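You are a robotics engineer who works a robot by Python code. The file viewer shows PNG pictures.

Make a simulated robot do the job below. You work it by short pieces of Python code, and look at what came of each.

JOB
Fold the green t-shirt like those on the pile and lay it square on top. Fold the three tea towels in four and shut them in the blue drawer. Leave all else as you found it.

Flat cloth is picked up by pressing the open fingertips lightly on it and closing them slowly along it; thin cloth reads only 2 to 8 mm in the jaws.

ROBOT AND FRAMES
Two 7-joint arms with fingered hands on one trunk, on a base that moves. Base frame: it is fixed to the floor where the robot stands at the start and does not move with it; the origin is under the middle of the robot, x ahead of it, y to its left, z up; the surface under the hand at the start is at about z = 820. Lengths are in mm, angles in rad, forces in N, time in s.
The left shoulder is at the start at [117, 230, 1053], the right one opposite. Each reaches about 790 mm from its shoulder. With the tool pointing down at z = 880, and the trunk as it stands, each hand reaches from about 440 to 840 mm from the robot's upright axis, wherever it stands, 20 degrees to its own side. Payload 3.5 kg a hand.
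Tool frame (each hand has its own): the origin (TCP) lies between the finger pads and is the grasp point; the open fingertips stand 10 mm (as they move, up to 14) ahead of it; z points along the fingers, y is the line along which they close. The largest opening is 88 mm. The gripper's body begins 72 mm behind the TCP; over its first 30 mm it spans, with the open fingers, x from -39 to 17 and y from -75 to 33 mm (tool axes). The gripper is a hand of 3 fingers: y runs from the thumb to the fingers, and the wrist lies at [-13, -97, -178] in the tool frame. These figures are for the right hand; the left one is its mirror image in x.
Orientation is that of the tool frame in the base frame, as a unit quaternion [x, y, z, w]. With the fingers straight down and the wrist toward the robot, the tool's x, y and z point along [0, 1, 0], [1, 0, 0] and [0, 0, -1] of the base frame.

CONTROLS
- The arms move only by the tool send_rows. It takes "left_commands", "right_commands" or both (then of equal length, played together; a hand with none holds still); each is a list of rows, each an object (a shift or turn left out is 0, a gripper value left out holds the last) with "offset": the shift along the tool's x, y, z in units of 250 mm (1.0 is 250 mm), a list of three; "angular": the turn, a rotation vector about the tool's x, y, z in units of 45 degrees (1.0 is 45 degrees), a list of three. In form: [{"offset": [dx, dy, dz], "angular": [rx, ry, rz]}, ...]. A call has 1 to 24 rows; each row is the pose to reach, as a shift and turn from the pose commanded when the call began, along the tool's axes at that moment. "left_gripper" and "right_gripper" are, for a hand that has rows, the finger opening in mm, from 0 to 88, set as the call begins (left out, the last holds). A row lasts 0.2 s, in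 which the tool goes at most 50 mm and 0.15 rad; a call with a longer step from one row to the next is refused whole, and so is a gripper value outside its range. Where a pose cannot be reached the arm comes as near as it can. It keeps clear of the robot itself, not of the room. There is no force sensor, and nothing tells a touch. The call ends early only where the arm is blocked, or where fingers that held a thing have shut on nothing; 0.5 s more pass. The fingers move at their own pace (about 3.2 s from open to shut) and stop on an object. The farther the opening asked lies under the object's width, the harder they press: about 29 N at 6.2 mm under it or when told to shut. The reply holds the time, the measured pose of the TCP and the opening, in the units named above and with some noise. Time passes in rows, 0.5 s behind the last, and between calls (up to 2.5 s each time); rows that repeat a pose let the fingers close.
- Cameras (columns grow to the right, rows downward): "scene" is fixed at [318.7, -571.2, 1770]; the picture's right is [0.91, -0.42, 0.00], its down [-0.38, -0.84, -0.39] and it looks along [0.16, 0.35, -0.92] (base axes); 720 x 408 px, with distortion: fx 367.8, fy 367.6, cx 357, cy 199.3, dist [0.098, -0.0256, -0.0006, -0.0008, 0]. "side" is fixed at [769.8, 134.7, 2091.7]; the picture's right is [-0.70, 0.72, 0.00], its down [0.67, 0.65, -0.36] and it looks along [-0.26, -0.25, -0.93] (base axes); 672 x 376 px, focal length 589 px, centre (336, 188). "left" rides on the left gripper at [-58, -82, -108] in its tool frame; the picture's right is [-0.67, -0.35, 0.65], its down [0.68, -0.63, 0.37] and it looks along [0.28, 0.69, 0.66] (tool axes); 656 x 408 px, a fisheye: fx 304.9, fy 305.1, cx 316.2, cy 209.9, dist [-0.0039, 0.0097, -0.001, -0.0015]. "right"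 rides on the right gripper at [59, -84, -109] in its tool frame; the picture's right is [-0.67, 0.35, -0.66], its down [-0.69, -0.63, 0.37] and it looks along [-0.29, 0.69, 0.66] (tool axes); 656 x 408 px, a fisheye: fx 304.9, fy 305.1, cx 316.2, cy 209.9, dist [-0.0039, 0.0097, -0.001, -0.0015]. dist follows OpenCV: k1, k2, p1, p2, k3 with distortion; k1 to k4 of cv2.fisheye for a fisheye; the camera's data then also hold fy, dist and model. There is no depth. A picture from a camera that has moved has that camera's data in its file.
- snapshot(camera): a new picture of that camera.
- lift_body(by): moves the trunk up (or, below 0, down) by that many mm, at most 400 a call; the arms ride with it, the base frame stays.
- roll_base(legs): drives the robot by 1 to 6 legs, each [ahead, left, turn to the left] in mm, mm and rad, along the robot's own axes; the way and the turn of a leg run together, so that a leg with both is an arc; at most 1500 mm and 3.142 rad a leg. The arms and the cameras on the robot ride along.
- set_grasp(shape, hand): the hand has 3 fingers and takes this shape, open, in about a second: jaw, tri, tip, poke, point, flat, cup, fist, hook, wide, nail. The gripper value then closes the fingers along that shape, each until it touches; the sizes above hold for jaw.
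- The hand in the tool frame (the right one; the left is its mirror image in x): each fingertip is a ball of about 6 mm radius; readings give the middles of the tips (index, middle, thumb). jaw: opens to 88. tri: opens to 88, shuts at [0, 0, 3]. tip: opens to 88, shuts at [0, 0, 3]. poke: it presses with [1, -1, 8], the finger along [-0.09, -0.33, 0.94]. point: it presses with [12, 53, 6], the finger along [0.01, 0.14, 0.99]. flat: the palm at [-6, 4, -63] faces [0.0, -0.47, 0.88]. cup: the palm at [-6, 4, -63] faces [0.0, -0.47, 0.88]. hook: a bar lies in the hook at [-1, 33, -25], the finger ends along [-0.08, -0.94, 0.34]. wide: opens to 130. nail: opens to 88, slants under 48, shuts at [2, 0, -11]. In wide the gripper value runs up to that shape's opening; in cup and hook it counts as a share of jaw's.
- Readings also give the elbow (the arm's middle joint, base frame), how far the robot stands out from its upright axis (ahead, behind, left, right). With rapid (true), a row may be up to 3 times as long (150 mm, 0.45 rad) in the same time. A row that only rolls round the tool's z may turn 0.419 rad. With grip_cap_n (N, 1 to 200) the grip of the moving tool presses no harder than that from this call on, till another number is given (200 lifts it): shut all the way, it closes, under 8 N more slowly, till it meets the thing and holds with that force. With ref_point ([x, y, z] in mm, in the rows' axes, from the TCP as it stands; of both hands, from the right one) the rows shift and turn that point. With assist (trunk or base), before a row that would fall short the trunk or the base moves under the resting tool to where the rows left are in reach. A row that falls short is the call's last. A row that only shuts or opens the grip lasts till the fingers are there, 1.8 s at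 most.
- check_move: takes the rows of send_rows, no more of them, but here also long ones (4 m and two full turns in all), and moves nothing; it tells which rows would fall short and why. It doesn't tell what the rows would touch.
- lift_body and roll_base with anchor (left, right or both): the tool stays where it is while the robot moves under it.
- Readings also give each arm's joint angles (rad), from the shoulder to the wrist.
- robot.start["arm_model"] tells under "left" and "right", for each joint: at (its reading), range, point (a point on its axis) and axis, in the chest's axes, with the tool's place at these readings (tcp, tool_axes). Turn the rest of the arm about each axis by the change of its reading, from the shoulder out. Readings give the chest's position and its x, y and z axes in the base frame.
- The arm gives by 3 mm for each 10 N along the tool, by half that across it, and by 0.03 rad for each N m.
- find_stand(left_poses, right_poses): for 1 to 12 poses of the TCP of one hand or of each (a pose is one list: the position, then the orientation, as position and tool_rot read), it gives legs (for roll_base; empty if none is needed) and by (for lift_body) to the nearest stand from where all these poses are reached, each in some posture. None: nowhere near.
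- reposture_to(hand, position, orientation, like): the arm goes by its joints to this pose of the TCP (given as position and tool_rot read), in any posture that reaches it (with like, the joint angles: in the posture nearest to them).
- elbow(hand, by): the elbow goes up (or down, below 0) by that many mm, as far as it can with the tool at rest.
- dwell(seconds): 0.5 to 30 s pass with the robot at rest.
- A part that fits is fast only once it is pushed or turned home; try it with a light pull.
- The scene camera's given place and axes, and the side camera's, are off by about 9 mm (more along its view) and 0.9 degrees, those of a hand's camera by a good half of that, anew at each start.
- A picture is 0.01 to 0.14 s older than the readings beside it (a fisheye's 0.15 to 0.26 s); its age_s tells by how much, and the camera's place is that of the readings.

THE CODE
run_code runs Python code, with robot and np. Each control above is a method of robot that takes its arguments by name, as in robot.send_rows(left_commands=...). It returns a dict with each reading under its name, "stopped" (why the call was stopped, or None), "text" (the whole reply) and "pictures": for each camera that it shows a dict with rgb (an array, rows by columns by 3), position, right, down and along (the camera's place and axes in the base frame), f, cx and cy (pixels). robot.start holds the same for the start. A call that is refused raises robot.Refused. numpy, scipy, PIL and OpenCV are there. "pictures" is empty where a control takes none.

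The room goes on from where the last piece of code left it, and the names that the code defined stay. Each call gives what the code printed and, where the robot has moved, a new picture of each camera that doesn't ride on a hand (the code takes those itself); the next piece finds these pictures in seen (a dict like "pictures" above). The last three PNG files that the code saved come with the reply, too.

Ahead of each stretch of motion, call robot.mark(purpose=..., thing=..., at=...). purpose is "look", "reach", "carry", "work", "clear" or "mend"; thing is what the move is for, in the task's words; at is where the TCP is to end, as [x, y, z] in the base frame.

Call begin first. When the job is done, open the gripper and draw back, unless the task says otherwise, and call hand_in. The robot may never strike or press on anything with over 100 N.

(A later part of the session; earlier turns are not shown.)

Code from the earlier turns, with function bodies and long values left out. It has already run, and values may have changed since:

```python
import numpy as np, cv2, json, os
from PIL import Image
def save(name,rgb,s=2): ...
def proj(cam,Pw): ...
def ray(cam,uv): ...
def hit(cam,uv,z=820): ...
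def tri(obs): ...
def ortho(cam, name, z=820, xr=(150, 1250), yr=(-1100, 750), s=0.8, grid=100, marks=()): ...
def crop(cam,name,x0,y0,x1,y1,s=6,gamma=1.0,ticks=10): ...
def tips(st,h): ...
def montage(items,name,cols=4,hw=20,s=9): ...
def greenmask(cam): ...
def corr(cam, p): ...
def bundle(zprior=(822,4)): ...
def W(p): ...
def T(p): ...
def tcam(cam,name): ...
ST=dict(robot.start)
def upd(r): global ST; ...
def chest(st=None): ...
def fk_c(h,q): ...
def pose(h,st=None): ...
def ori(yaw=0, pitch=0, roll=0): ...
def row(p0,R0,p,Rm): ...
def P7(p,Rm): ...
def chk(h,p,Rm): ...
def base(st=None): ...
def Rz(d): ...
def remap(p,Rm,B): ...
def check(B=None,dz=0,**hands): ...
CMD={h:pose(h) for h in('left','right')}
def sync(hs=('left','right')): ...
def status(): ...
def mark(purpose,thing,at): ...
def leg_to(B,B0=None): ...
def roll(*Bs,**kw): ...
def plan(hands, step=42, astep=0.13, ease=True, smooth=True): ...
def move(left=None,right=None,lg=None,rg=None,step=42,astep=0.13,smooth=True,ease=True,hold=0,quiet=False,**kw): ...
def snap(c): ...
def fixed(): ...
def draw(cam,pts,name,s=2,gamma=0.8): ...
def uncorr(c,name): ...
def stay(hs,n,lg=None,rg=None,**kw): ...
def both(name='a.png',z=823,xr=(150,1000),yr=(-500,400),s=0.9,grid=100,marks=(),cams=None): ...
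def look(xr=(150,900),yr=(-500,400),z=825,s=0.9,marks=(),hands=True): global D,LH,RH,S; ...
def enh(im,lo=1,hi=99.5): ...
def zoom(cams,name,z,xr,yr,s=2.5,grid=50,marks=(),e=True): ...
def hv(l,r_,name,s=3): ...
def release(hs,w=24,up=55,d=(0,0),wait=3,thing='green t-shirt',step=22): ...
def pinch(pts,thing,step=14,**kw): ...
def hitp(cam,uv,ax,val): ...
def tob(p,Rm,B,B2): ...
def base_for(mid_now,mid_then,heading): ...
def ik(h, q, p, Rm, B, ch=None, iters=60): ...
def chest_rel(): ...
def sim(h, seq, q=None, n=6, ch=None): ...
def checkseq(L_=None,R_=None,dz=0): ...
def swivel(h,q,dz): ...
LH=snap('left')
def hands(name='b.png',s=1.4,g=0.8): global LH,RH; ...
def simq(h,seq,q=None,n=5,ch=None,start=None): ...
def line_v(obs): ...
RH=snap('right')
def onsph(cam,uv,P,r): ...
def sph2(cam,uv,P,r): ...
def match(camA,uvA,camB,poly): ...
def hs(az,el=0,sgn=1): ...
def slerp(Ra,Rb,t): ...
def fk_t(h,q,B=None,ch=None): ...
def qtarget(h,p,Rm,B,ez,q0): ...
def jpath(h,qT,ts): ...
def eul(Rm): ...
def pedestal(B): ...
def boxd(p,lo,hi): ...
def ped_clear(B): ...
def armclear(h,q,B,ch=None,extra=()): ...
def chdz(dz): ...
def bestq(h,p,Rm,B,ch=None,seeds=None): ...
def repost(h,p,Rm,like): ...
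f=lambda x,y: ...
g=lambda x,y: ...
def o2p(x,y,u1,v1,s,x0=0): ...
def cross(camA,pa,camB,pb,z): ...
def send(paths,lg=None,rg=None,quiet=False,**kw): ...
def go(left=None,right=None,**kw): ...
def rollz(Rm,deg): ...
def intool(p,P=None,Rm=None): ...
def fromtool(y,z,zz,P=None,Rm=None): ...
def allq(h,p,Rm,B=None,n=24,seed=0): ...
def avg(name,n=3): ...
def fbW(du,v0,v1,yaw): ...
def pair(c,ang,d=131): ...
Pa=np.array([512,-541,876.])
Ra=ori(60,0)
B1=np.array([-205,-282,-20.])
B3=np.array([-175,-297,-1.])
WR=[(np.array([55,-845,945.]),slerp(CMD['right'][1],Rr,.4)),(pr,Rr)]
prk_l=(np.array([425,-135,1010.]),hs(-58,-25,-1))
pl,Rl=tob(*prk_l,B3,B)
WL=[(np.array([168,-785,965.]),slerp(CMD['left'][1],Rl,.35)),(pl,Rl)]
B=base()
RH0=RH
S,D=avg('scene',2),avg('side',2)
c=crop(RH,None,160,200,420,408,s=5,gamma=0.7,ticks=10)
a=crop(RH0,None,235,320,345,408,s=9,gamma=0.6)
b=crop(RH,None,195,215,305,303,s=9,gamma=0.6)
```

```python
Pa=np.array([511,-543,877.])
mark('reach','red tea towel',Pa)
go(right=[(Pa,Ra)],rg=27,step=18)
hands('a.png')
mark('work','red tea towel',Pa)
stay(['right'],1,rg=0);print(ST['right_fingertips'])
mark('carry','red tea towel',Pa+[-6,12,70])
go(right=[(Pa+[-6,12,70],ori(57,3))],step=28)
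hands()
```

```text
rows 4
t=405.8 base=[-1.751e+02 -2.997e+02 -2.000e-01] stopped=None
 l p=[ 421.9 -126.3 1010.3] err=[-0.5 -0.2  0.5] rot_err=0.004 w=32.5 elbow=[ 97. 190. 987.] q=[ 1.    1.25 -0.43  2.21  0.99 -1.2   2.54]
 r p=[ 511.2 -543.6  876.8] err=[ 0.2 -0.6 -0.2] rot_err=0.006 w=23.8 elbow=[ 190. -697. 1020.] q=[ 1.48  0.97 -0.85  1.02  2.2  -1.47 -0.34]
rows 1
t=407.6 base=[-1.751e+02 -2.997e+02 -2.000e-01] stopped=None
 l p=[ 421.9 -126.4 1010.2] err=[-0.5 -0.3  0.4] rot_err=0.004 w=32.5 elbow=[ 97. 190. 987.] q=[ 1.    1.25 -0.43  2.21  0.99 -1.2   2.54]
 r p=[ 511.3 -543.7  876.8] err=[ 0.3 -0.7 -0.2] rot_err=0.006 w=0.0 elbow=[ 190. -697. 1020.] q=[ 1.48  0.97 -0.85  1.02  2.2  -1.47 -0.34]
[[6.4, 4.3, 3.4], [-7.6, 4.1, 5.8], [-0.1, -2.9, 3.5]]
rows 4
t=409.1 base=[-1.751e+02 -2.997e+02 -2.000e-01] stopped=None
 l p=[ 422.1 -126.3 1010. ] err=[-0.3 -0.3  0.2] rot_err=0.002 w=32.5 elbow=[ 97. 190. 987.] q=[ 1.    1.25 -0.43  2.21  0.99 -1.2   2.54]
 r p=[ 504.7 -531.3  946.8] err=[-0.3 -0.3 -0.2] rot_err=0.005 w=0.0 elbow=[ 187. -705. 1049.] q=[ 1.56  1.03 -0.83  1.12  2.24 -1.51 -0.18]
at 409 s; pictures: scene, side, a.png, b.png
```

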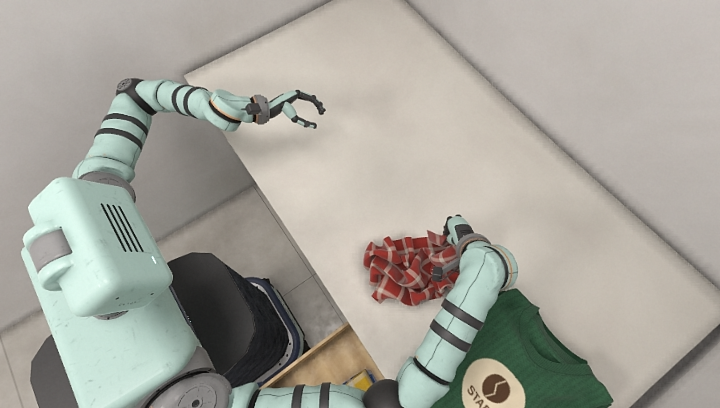

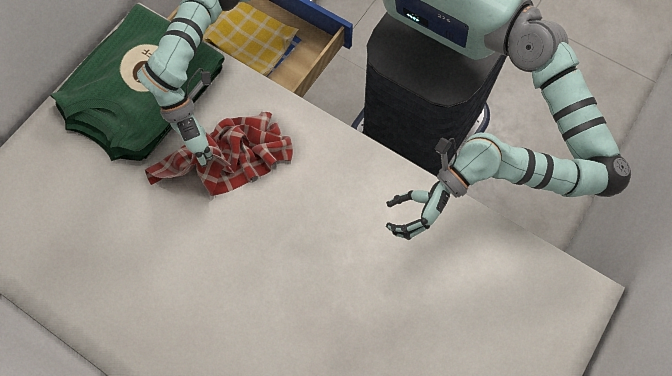

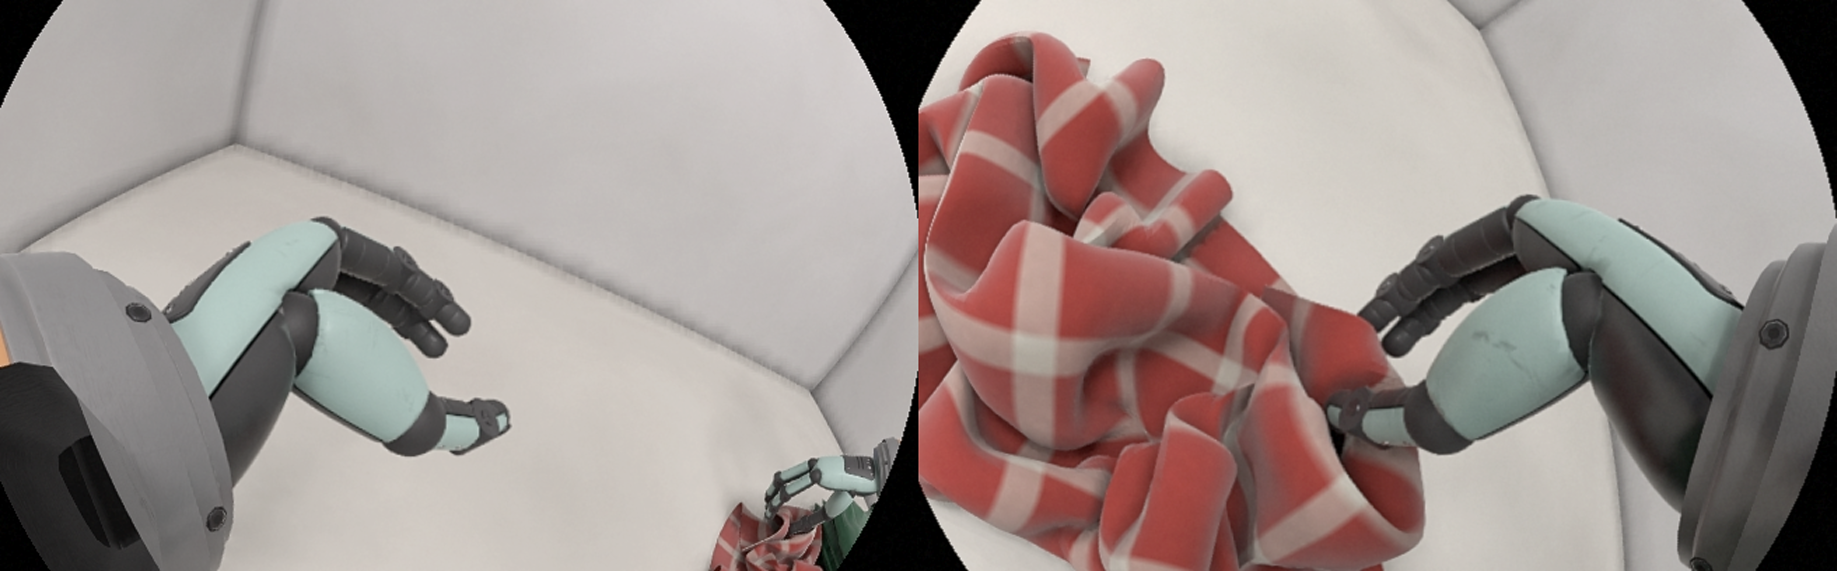

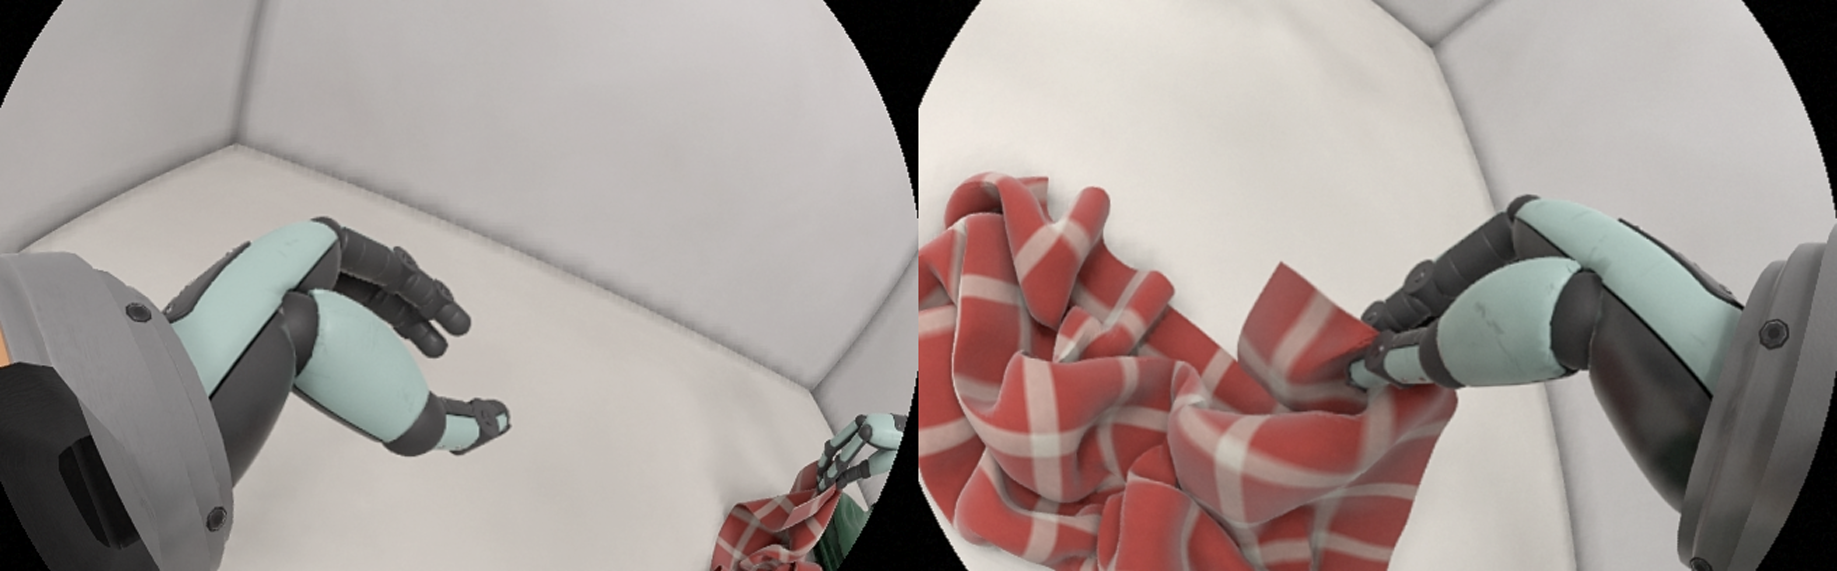

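```python
B=base()
for yr,yl,ro in ((90,-90,55),(100,-80,55),(100,-80,65),(90,-85,45),(105,-70,60)):
    PR2=np.array([440,-370,1050.]);RR2=ori(yr,0)
    Tl=PR2+RR2@np.array([46,0,10.]);Rl=ori(yl,0,ro)
    r=simq('left',[(B,Tl-Rl[:,2]*50,Rl),(B,Tl,Rl),(B,np.array([430,-150,1300.]),slerp(Rl,ori(20,50),.55)),(B,np.array([445,40,1485.]),ori(20,50))])
    print(yr,yl,ro,'E %.0f M %.2f tv %.1f'%(r['E'],r['M'],r['tv']),r['Q'][9].round(2),fk_t('left',r['Q'][9])[2][3].round(),r['q'].round(2),round(r['zmin']))
    r=simq('right',[(B,PR2,RR2)]);print('    r',r['E'].round(),r['q'].round(2),fk_t('right',r['q'])[2][3].round())
    print('   ',check(left=[(Tl-Rl[:,2]*50,Rl),(Tl,Rl)],right=[(PR2,RR2),(PR2,RR2)]))
```

```text
90 -90 55 E 0 M 0.27 tv 10.2 [ 1.96  0.8  -1.19  1.91  1.23 -1.14  0.22] [ 225.   15. 1122.] [ 2.55  1.03 -0.95  0.85  1.19 -1.61  0.93] 1003
    r 0.0 [ 1.9   0.75 -0.88  0.98  2.58 -1.94 -0.17] [ 227. -604. 1110.]
    every row is in reach
100 -80 55 E 0 M 0.27 tv 9.9 [ 1.98  0.69 -1.17  1.87  1.21 -1.4   0.47] [ 232.  -17. 1120.] [ 2.52  1.01 -0.88  0.85  1.15 -1.63  0.92] 1007
    r 0.0 [ 1.93  0.68 -0.88  0.82  2.71 -2.11 -0.29] [ 232. -581. 1115.]
    every row is in reach
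100 -80 65 E 0 M 0.25 tv 10.0 [ 1.99  0.69 -1.25  1.95  1.02 -1.44  0.55] [ 233.  -18. 1121.] [ 2.52  1.01 -0.87  0.85  1.14 -1.64  0.92] 1005
    r 0.0 [ 1.93  0.68 -0.88  0.82  2.71 -2.11 -0.29] [ 232. -581. 1115.]
    every row is in reach
90 -85 45 E 0 M 0.29 tv 10.2 [ 1.95  0.74 -1.11  1.8   1.45 -1.29  0.26] [ 2.300e+02 -1.000e+00  1.119e+03] [ 2.54  1.02 -0.93  0.85  1.17 -1.62  0.93] 1007
    r 0.0 [ 1.9   0.75 -0.88  0.98  2.58 -1.94 -0.17] [ 227. -604. 1110.]
    every row is in reach
105 -70 60 E 0 M 0.27 tv 10.0 [ 2.02  0.58 -1.22  1.85  1.17 -1.67  0.71] [ 235.  -51. 1123.] [ 2.51  1.   -0.83  0.85  1.11 -1.65  0.91] 1011
    r 0.0 [ 1.96  0.63 -0.88  0.73  2.77 -2.21 -0.34] [ 233. -566. 1119.]
    every row is in reach
at 409 s; pictures: scene, side
```

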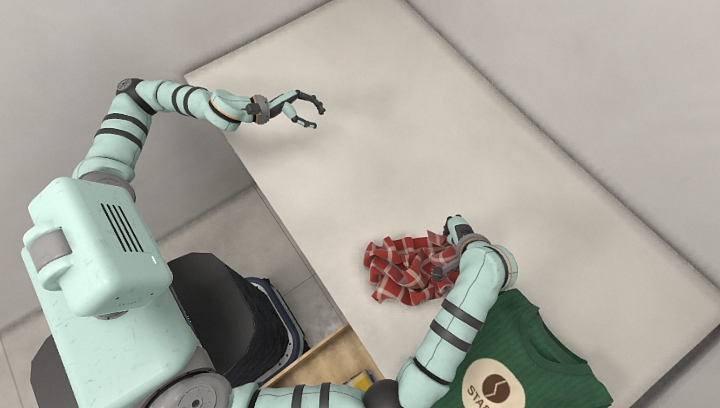

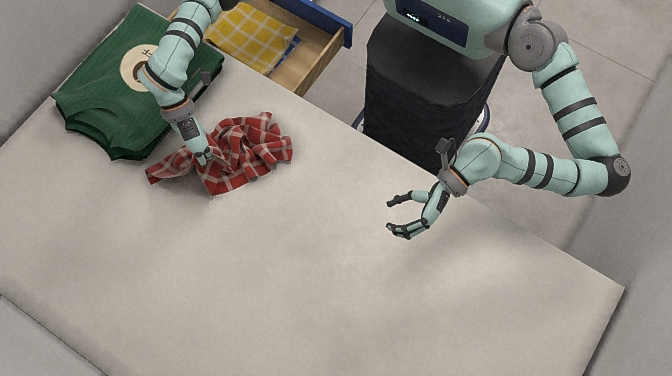

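```python
PR2=np.array([465,-385,1065.]);RR2=ori(92,0)
Tl=PR2+RR2@np.array([46,0,10.]);Rl=ori(-87,0,58);pre=Tl-Rl[:,2]*70+[0,10,0]
mark('reach','red tea towel',Tl)
go(left=[((385,-250,1065),slerp(CMD['left'][1],Rl,.6)),(pre,Rl)],right=[((490,-470,1020),ori(76,1)),(PR2,RR2)],lg=30,astep=0.14)
S,D=avg('scene',2),avg('side',2);hands()
```

```text
rows 20
t=414.4 base=[-1.751e+02 -2.997e+02 -2.000e-01] stopped=None
 l p=[ 359.2 -380.1 1091.9] err=[-0.6 -0.4 -0.2] rot_err=0.003 w=31.5 elbow=[ 221.   -7. 1152.] q=[ 2.06  0.75 -1.11  1.96  1.32 -1.38  0.39]
 r p=[ 465.1 -385.2 1065.3] err=[ 0.1 -0.2  0.3] rot_err=0.002 w=0.0 elbow=[ 230. -570. 1127.] q=[ 1.98  0.64 -0.84  0.69  2.62 -2.11 -0.25]
at 415 s; pictures: scene, side, b.png
```

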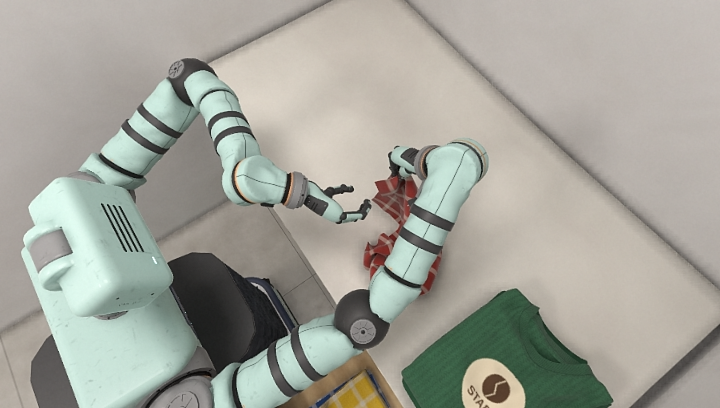

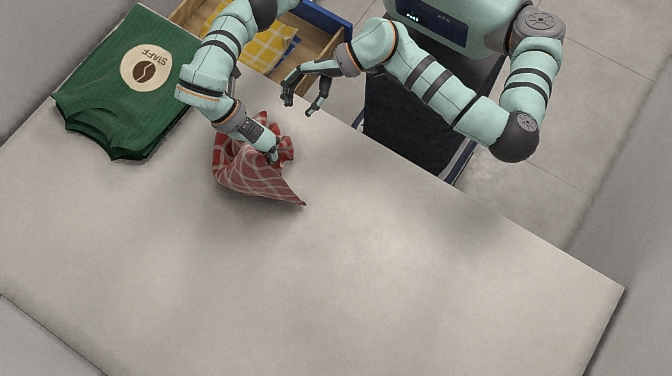

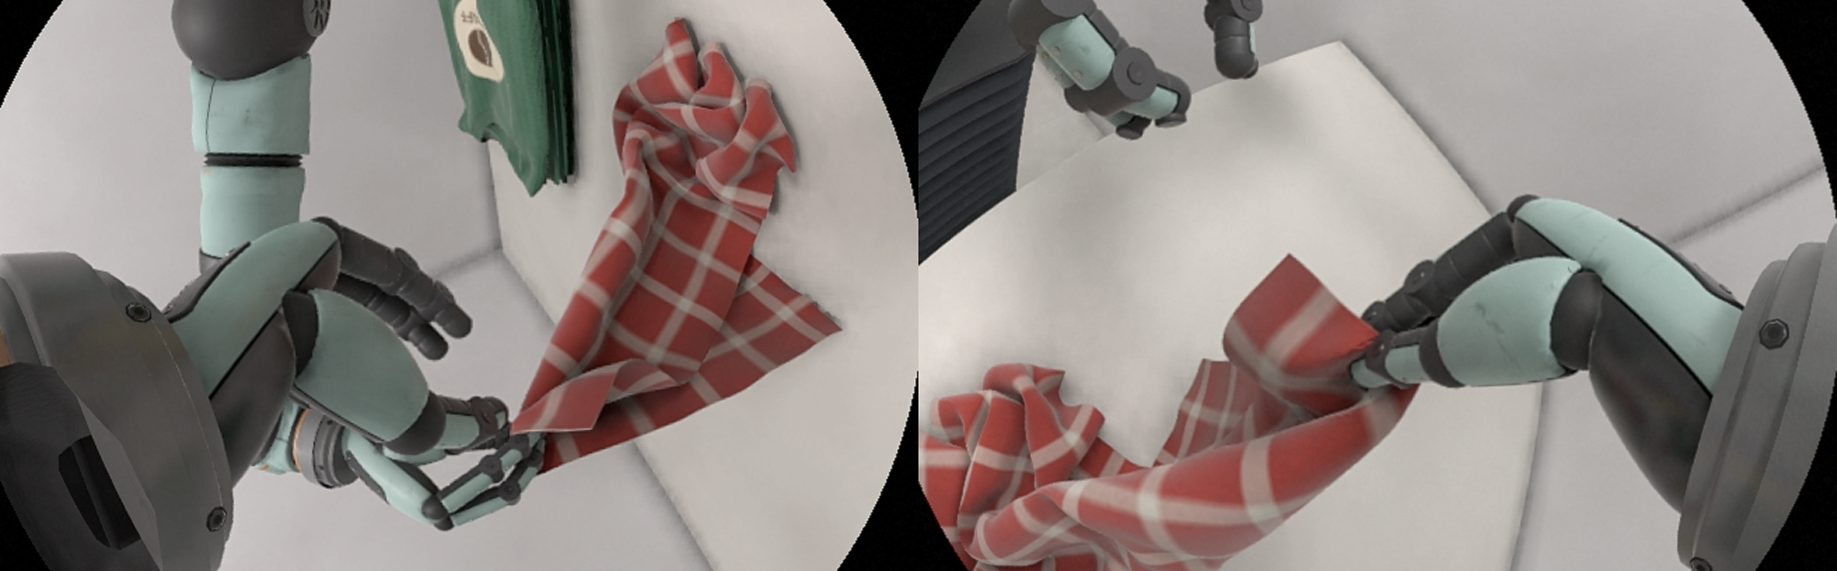

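```python
a=crop(LH,None,340,230,520,345,s=6,gamma=0.7);b=crop(RH,None,200,170,360,285,s=6,gamma=0.7)
Image.fromarray(np.hstack([a,b])).save('c.png')
P0,R0=pose('left')
p,e=tri([(LH,(422,307)),(RH,(264.5,181))]);print('corner',p.round(1),e,intool(p,P0,R0),proj(S,p).round())
for uv in ((289,205),(322,232)):
    e,q,_=match(RH,uv,LH,[(422,307),(393,307),(366,310)]);print('short',e,q,intool(q,P0,R0))
for uv in ((240,205),(222,227),(218,243)):
    e,q,_=match(RH,uv,LH,[(422,307),(430,288),(442,263),(455,257),(475,261)]);print('long',e,q,_,intool(q,P0,R0))
```

```text
corner [ 422.2 -357.7 1045.2] [0.9541165420672028, 0.9541165420671663] [ -6. -19.  79.] [374. 182.]
short 0.0 [ 436. -376. 1067.] [19. -0. 78.]
short 1.5 [ 452. -385. 1077.] [36. 10. 86.]
long 0.0 [ 423. -369. 1031.] [431. 286.] [-18.  -8.  87.]
long 0.0 [ 424. -379. 1016.] [440. 268.] [-30.   2.  95.]
long 0.0 [ 430. -384. 1007.] [445. 262.] [-35.   7. 105.]
at 415 s; pictures: none, as the robot has not moved
```

```python
a=crop(LH,None,340,230,520,345,s=6,gamma=0.7);b=crop(RH,None,200,170,360,285,s=6,gamma=0.7)
Image.fromarray(np.hstack([a,b])).save('e.png')
p,e=tri([(LH,(422,307)),(RH,(264.5,181))]);print(p,e)
for l,r in (((398,307),(289,205)),((434,272),(228,219))):
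    p,e=tri([(LH,l),(RH,r)]);print(p.round(),e)
```

```text
[ 422.15392735 -357.70877303 1045.247316  ] [0.9541165420672028, 0.9541165420671663]
[ 438. -370. 1057.] [2.2065630058659114, 2.20656300586591]
[ 423. -377. 1023.] [0.7249981295347155, 0.7249981295347012]
at 415 s; pictures: none, as the robot has not moved
```

```python
import os
im=np.hstack([a,b]);print(im.shape,im.dtype,os.getcwd(),os.path.getsize('e.png'))
Image.fromarray(a).save('a.png');Image.fromarray(b).save('b.png')
```

```text
(690, 2040, 3) uint8 /workdir/runs/start0 749520
at 415 s; pictures: a.png, b.png
```

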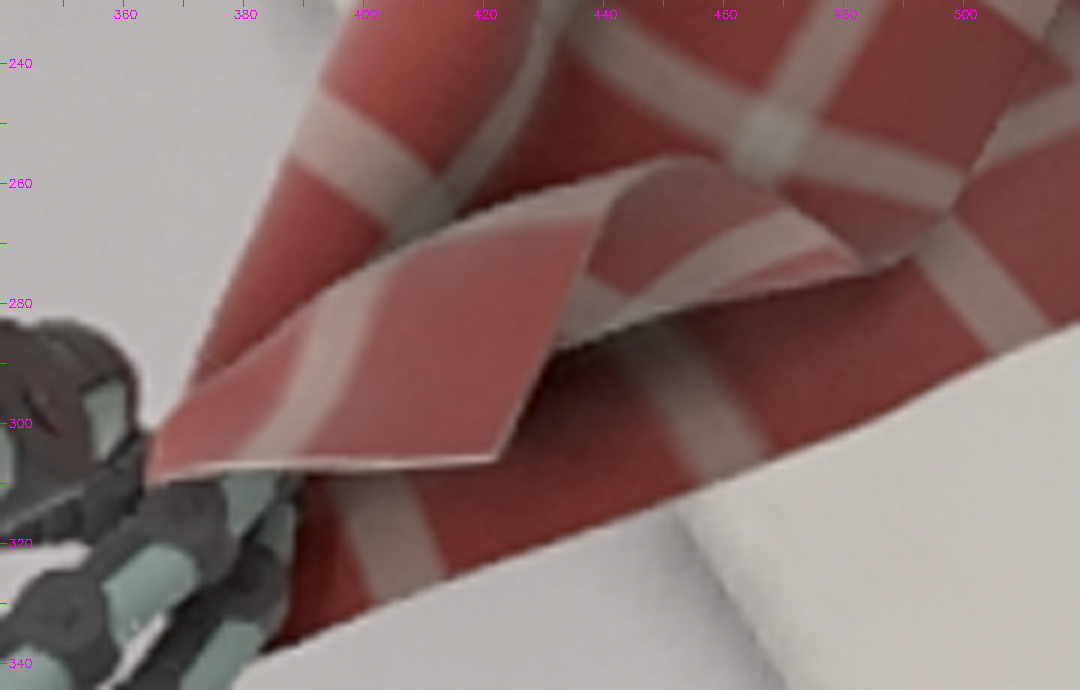

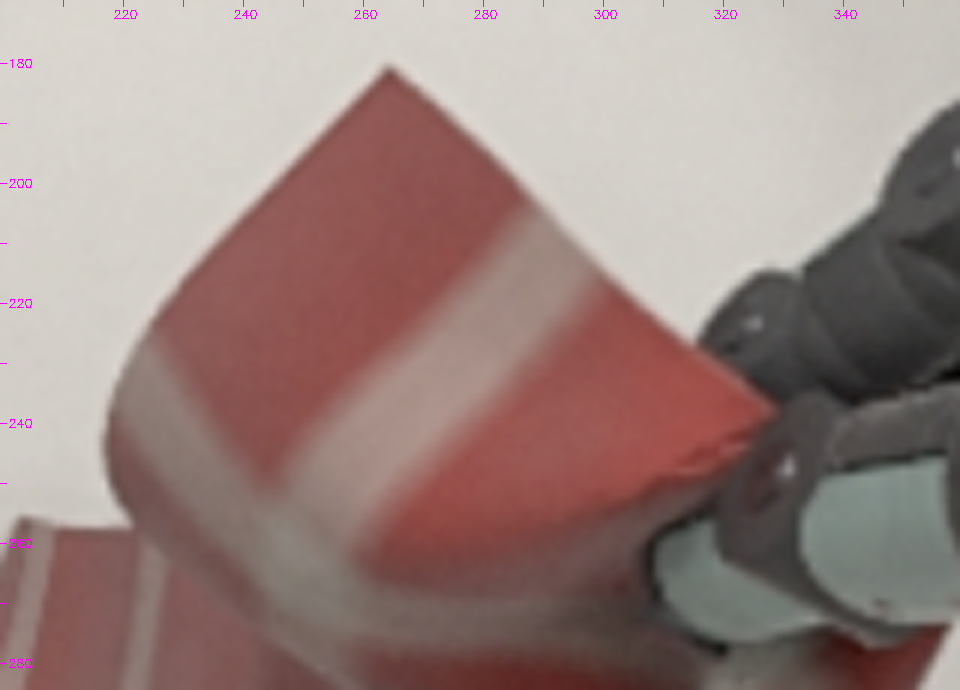

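```python
C=tri([(LH,(422,306)),(RH,(264.3,180.5))])[0]
Ps,e1=tri([(LH,(385,306.5)),(RH,(293,208))]);Pl,e2=tri([(LH,(443,262)),(RH,(221,233))]);Px,e3=tri([(LH,(401,273)),(RH,(251,255))])
print(C.round(),Ps.round(),e1,Pl.round(),e2,Px.round(),e3)
sd=(Ps-C)/np.linalg.norm(Ps-C);ld=(Pl-C)/np.linalg.norm(Pl-C);n=np.cross(sd,ld);print(sd.round(2),ld.round(2),n.round(2),np.linalg.norm(Ps-C),np.linalg.norm(Pl-C))
Tl=C+14*sd+14*ld;print(Tl.round())
for yl,pi,ro in ((-120,0,90),(-135,0,90),(-135,0,100),(-125,0,100),(-150,0,95),(-135,0,80)):
    Rl=ori(yl,pi,ro)
    r=simq('left',[(B,Tl-Rl[:,2]*50,Rl),(B,Tl,Rl),(B,np.array([430,-150,1300.]),slerp(Rl,ori(20,50),.55)),(B,np.array([445,40,1485.]),ori(20,50))])
    print(yl,pi,ro,'E %.0f M %.2f tv %.1f'%(r['E'],r['M'],r['tv']),r['Q'][9].round(2),fk_t('left',r['Q'][9])[2][3].round(),r['q'].round(2),round(r['zmin']),'s',(Rl.T@sd).round(2),'l',(Rl.T@ld).round(2))
    print('   ',check(left=[(Tl-Rl[:,2]*50,Rl),(Tl,Rl)]))
```

```text
[ 422. -358. 1045.] [ 438. -376. 1065.] [1.4924452171816462, 1.4924452171817704] [ 426. -381. 1011.] [1.5576715599290634, 1.5576715599291735] [ 441. -396. 1040.] [1.829695763298631, 1.8296957632987576]
[ 0.53 -0.57  0.63] [ 0.1  -0.56 -0.82] [ 0.82  0.5  -0.24] 31.34044618311662 41.211751172764465
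[ 431. -374. 1043.]
-120 0 90 E 0 M 0.40 tv 12.0 [ 1.63  0.9  -1.15  1.82  0.51 -0.14 -0.46] [ 213.   69. 1040.] [ 2.39  0.84 -0.31  0.84  0.75 -1.76  0.77] 999 s [0.63 0.23 0.74] l [-0.82  0.44  0.37]
    every row is in reach
-135 0 90 E 489 M 0.02 tv 16.5 [ 1.99  0.93 -1.68  1.62  0.72  0.55 -0.79] [ 211.   51. 1127.] [ 2.95  1.   -2.55  1.78  2.84  0.45 -1.19] 1066 s [0.63 0.03 0.78] l [-0.82  0.33  0.47]
    every row is in reach
-135 0 100 E 0 M 0.41 tv 15.5 [ 1.62  0.88 -1.23  1.61  0.29  0.45 -0.65] [ 215.   64. 1034.] [ 2.37  0.69  0.05  0.84  0.43 -1.77  0.61] 934 s [0.48 0.03 0.88] l [-0.89  0.33  0.32]
    every row is in reach
-125 0 100 E 0 M 0.39 tv 13.3 [ 1.47  0.83 -1.03  1.75  0.13  0.08 -0.42] [210.  67. 995.] [ 2.37  0.77 -0.14  0.84  0.6  -1.77  0.7 ] 961 s [0.49 0.16 0.86] l [-0.88  0.4   0.26]
    every row is in reach
-150 0 95 E 479 M 0.02 tv 17.8 [ 2.02  0.81 -1.82  1.34  0.44  1.1  -0.82] [ 224.   18. 1123.] [ 2.95  1.01 -2.55  1.75  2.84  0.48 -1.28] 1072 s [ 0.56 -0.17  0.81] l [-0.86  0.19  0.47]
    every row is in reach
-135 0 80 E 565 M 0.02 tv 16.9 [ 1.51  0.76 -0.82  1.58  2.28 -0.69 -1.96] [ 220.   46. 1001.] [ 2.95  0.99 -2.55  1.93  2.84  0.25 -0.67] 1001 s [0.75 0.03 0.66] l [-0.73  0.33  0.61]
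    every row is in reach
at 415 s; pictures: scene, side
```

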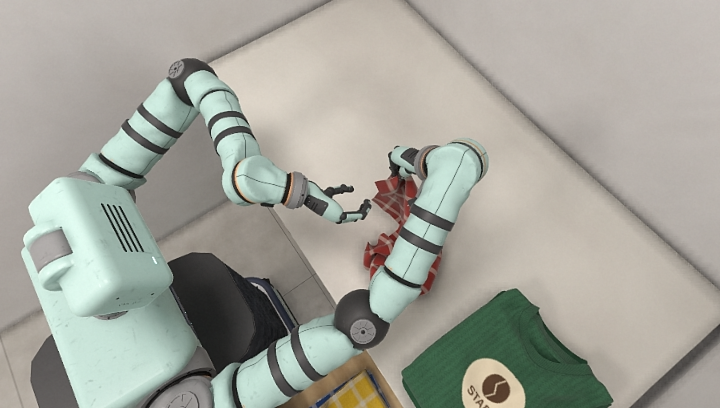

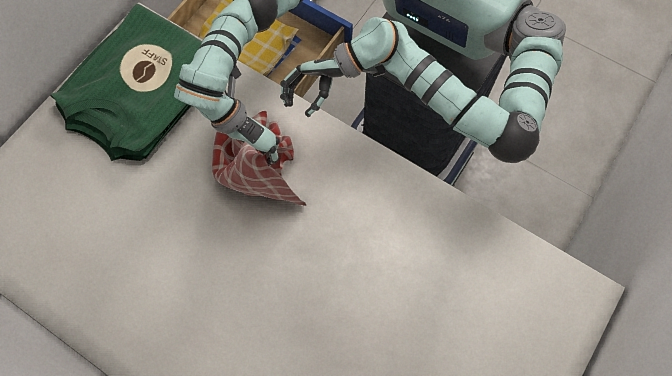

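```python
Rg=ori(-111,0,96);Pg=Tl.copy();pre=Pg+Rg@np.array([0,-5,-42.])
r=simq('left',[(B,pre,Rg),(B,Pg,Rg),(B,np.array([430,-150,1300.]),slerp(Rg,ori(20,50),.55)),(B,np.array([445,40,1485.]),ori(20,50))]);print(r['E'],r['M'],r['Q'][[4,9,14,19]].round(2))
print([intool(p).tolist() for p in (C,Ps,Pl,Px)], intool(pose('right')[0]))
go(left=[(pre,Rg)],lg=34,step=30)
S,D=avg('scene',2),avg('side',2);hands()
crop(LH,'a.png',280,190,460,340,s=6,gamma=0.7);crop(RH,'c.png',170,110,370,290,s=5,gamma=0.7);None
```

```text
0.28547961944993316 0.3781740368541975 [[ 1.45  0.9  -1.03  2.08  0.11 -0.52 -0.07]
 [ 1.51  0.82 -1.06  1.9   0.1  -0.42 -0.1 ]
 [ 1.63  0.96 -0.38  2.01  0.74 -1.42  0.61]
 [ 2.39  0.86 -0.35  0.84  0.79 -1.75  0.78]]
[[4.0, -12.0, -14.0], [21.0, -1.0, 10.0], [-31.0, 9.0, -5.0], [-4.0, 17.0, 17.0]] [19. -2. 39.]
rows 8
t=416.6 base=[-1.751e+02 -2.997e+02 -2.000e-01] stopped=None
 l p=[ 393.4 -353.9 1038.2] err=[0.  0.4 0. ] rot_err=0.003 w=34.4 elbow=[202.  80. 998.] q=[ 1.46  0.88 -1.03  2.09  0.12 -0.53 -0.08]
 r p=[ 464.7 -385.2 1065.2] err=[-0.3 -0.2  0.2] rot_err=0.002 w=0.0 elbow=[ 230. -571. 1126.] q=[ 1.97  0.65 -0.84  0.7   2.62 -2.11 -0.25]
at 417 s; pictures: scene, side, b.png, a.png, c.png
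```

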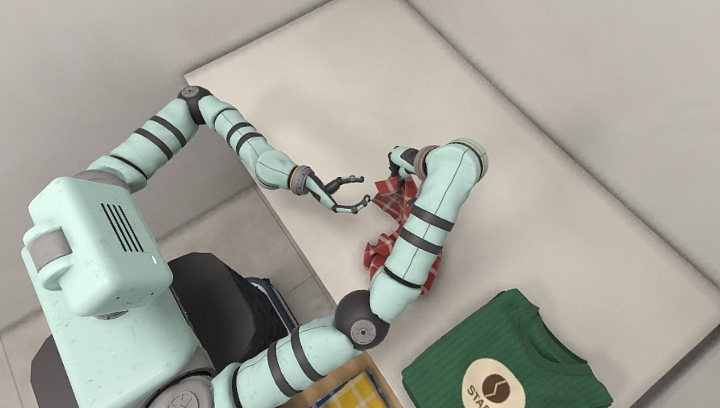

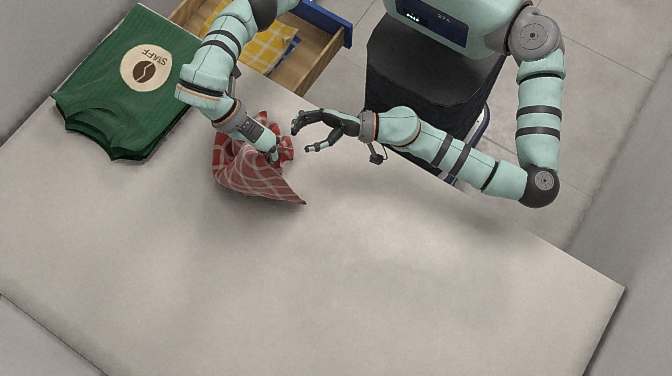

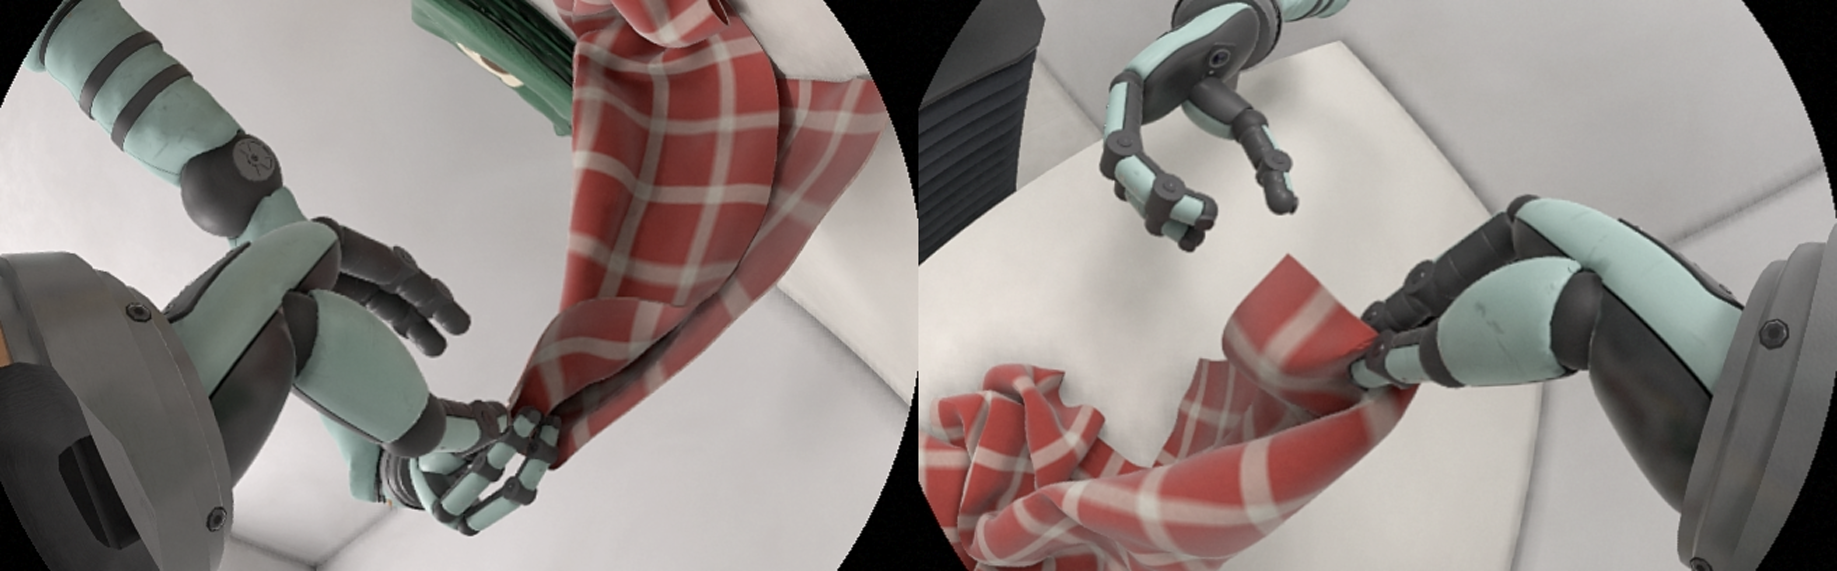

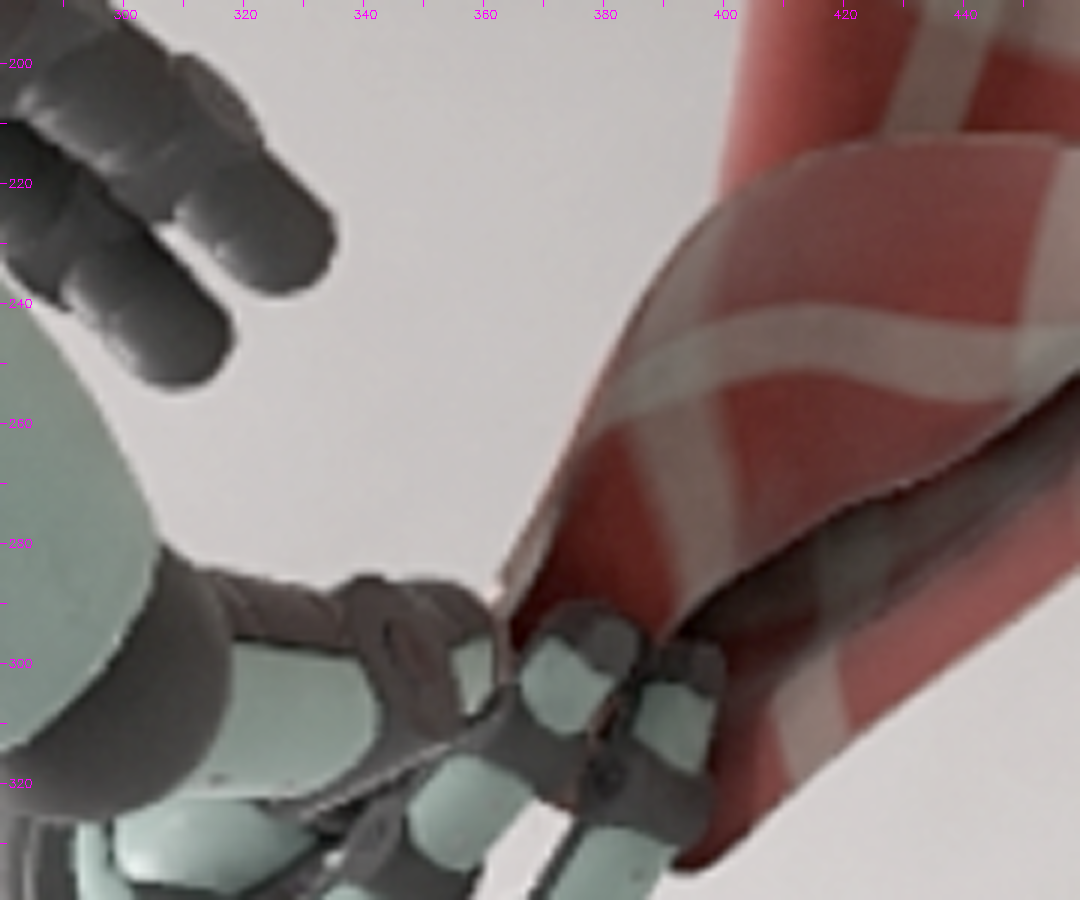

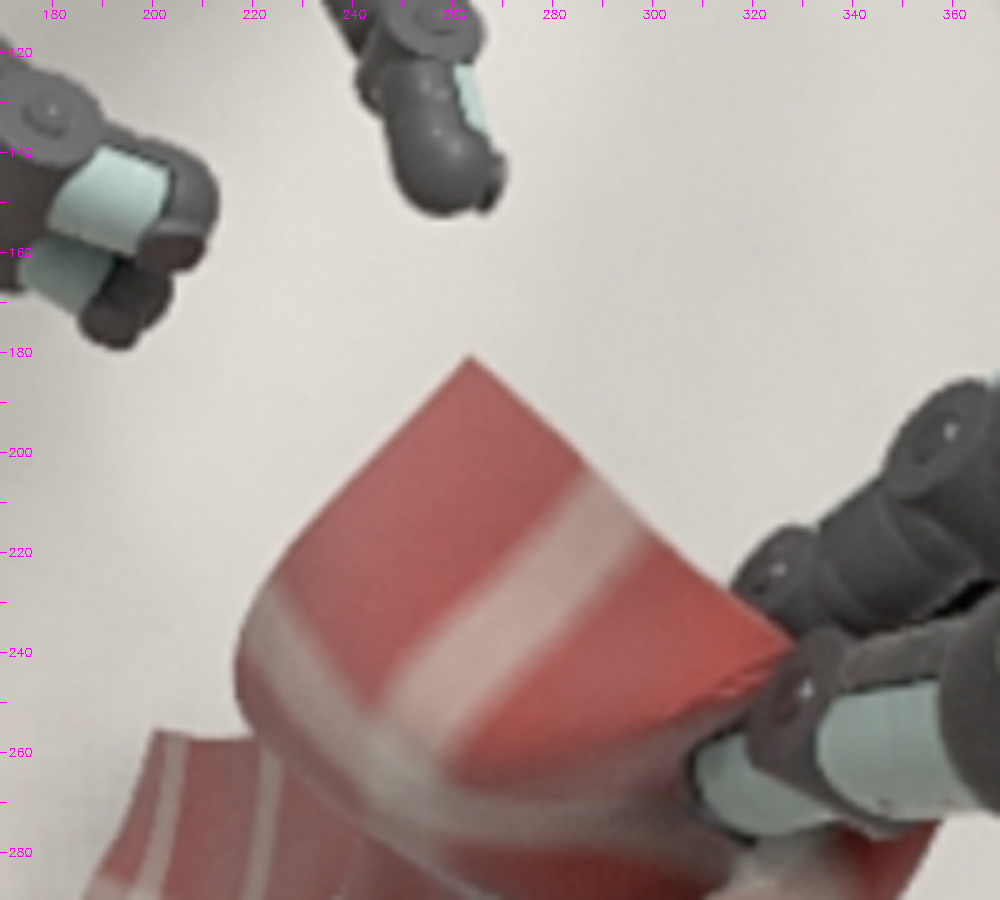

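```python
C2,e=tri([(LH,(362.5,286.5)),(RH,(263.5,181))]);print(C2.round(1),e,intool(C2))
Tg=C2+15*sd+15*ld-Rg@np.array([1,0,2.5]);print(Tg.round(1),intool(Tg))
go(left=[(Tg+Rg@np.array([0,-4,-12.]),Rg),(Tg,Rg)],step=16)
hands('a.png')
mark('work','red tea towel',Tg)
stay(['left'],1,lg=0);print(ST['left_fingertips'])
hands()
```

```text
[ 420.9 -360.2 1046.4] [1.5240179026532936, 1.5240179026532978] [  5.  -9. -13.]
[ 428.2 -376.4 1042.2] [-0.  3. -1.]
rows 4
t=417.8 base=[-1.751e+02 -2.997e+02 -2.000e-01] stopped=None
 l p=[ 428.2 -376.4 1041.7] err=[ 0.1 -0.1 -0.5] rot_err=0.001 w=34.4 elbow=[ 216.   53. 1004.] q=[ 1.52  0.8  -1.06  1.91  0.11 -0.45 -0.1 ]
 r p=[ 464.8 -385.4 1065. ] err=[-0.2 -0.4  0. ] rot_err=0.002 w=0.0 elbow=[ 230. -571. 1126.] q=[ 1.97  0.65 -0.84  0.7   2.62 -2.11 -0.25]
rows 1
t=420.4 base=[-1.751e+02 -2.997e+02 -2.000e-01] stopped=None
 l p=[ 428.3 -376.1 1041.8] err=[ 0.1  0.2 -0.4] rot_err=0.001 w=0.0 elbow=[ 216.   53. 1004.] q=[ 1.52  0.8  -1.06  1.91  0.11 -0.45 -0.1 ]
 r p=[ 464.8 -385.2 1064.8] err=[-0.2 -0.2 -0.2] rot_err=0.002 w=0.0 elbow=[ 230. -571. 1126.] q=[ 1.97  0.65 -0.84  0.7   2.62 -2.11 -0.25]
[[-5.0, 1.4, 3.8], [9.0, -0.9, 4.3], [-0.3, -6.0, 3.3]]
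at 421 s; pictures: scene, side, a.png, b.png
```

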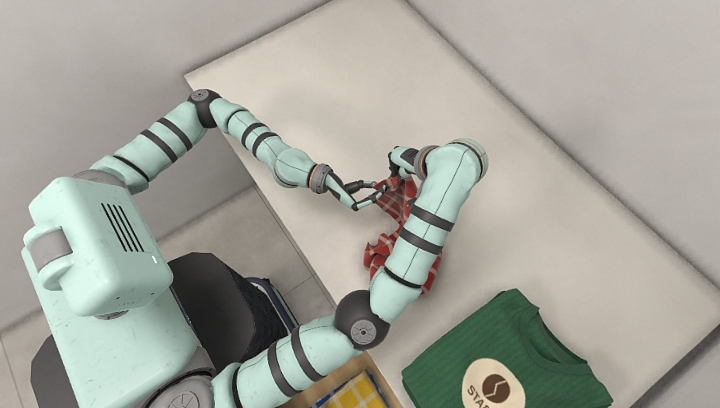

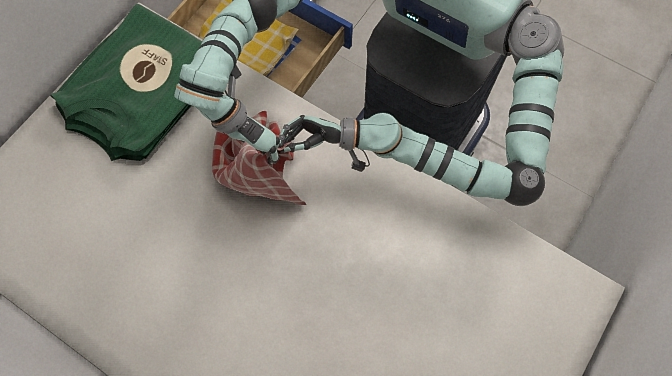

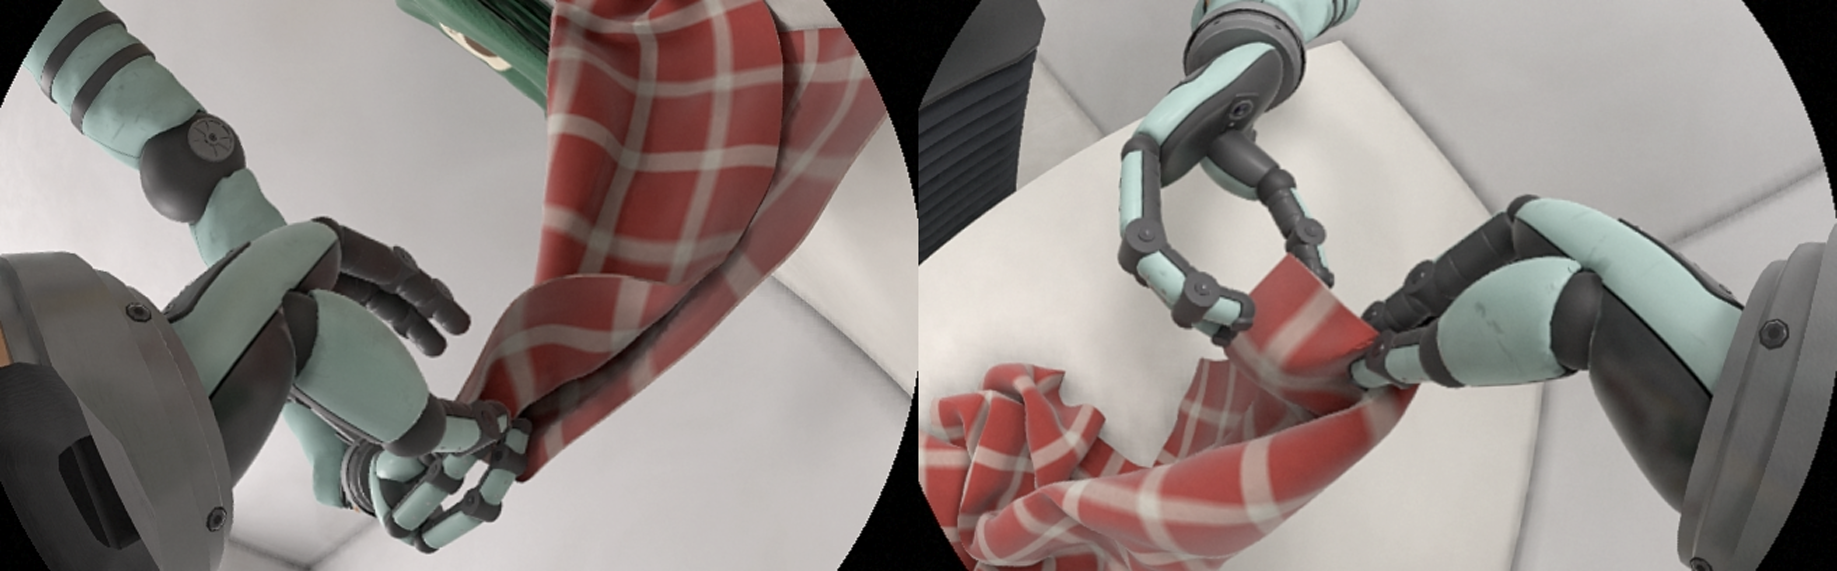

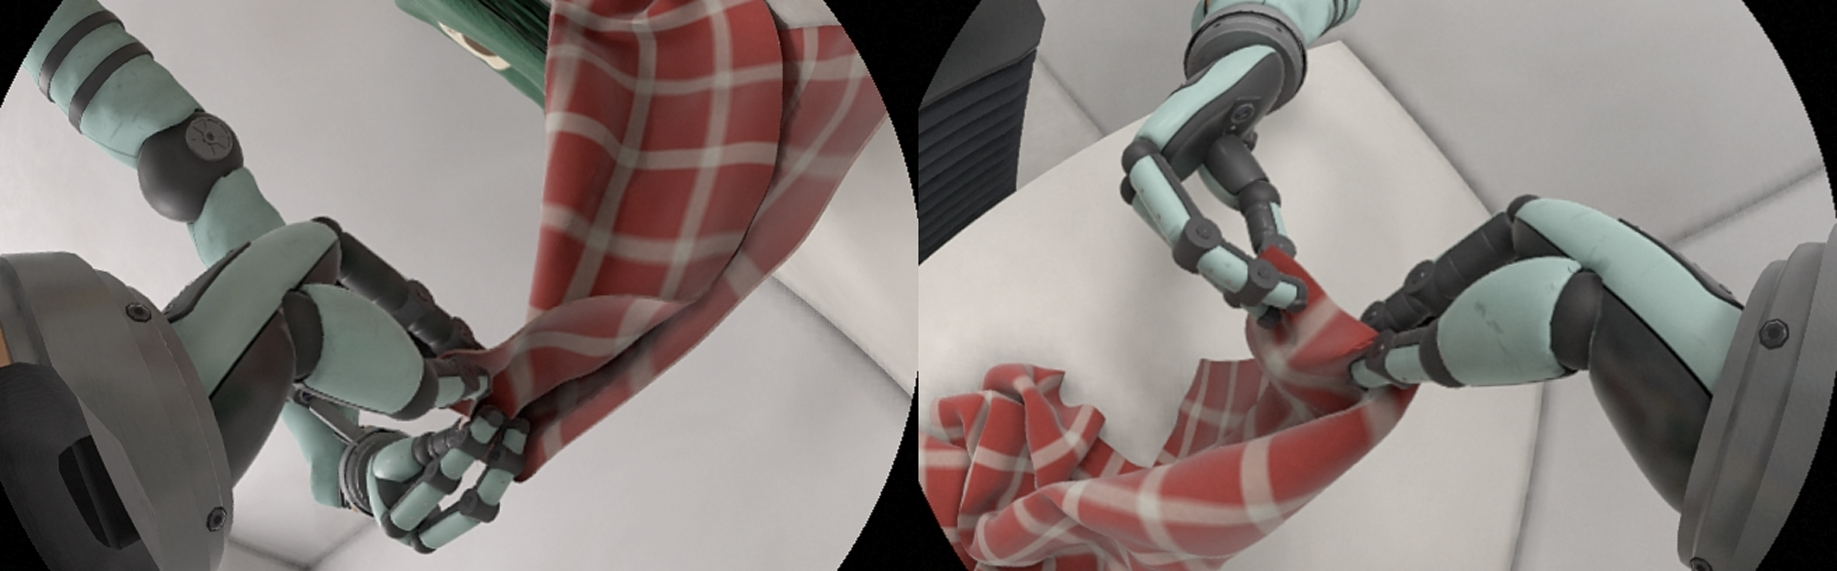

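```python
pl,Rl=CMD['left'];pr,Rr=CMD['right']
RL2=ori(10,50);PL2=np.array([440,-30,1485.]);RR2=hs(72,-18);PR3=np.array([420,-250,1085.])
qL=simq('left',[(B,np.array([420,-300,1120.]),slerp(Rl,RL2,.2)),(B,np.array([428,-160,1300.]),slerp(Rl,RL2,.6)),(B,PL2,RL2)])['q']
JL=jpath('left',qL,[.2,.6,1])
WL=[(np.array([418,-305,1110.]),JL[0][1]),(np.array([428,-165,1295.]),JL[1][1]),(PL2,RL2)]
WR=[(np.array([478,-420,1120.]),slerp(Rr,RR2,.15)),(np.array([460,-385,1115.]),slerp(Rr,RR2,.55)),(PR3,RR2)]
sim('left',[(B,*w) for w in WL]);sim('right',[(B,*w) for w in WR]+[(B,np.array([405,-110,1065.]),hs(62,-20))])
print(check(left=WL,right=WR))
```

```text
l [ 418. -305. 1110.] e=0 elbow [208.  64. 981.] v 61..66 zmin 981 wrist [ 239. -204. 1081.] [ 1.41  0.8  -0.81  2.14  0.23 -1.04  0.12]
l [ 428. -165. 1295.] e=0 elbow [ 237.    2. 1040.] v 2..61 zmin 983 wrist [ 222. -173. 1268.] [ 1.66  0.61 -0.3   1.97  0.56 -1.82  0.53]
l [ 440.  -30. 1485.] e=0 elbow [ 178.  -34. 1243.] v -34..-9 zmin 1063 wrist [ 237.  -52. 1524.] [ 2.36  0.65  0.    0.93  0.64 -1.86  0.69]
r [ 478. -420. 1120.] e=1 elbow [ 220. -541. 1171.] v -567..-541 zmin 1132 wrist [ 486. -553. 1279.] [ 2.14  0.59 -0.84  0.19  2.75 -2.23 -0.18]
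r [ 460. -385. 1115.] e=1092 elbow [  17. -659. 1325.] v -659..-270 zmin 1217 wrist [ 137. -789. 1552.] [ 2.95  1.06  0.01  0.05  1.73 -1.35 -2.98]
r [ 420. -250. 1085.] e=0 elbow [ 166. -635. 1228.] v -761..-377 zmin 1006 wrist [ 270. -386. 1130.] [ 2.41  0.98 -1.9   1.99  0.6  -0.77 -2.8 ]
r [ 405. -110. 1065.] e=0 elbow [ 180. -473. 1234.] v -610..-473 zmin 1232 wrist [ 234. -216. 1116.] [ 2.5   0.45 -1.85  1.69  1.01 -1.15 -2.64]
every row is in reach
at 421 s; pictures: scene, side
```

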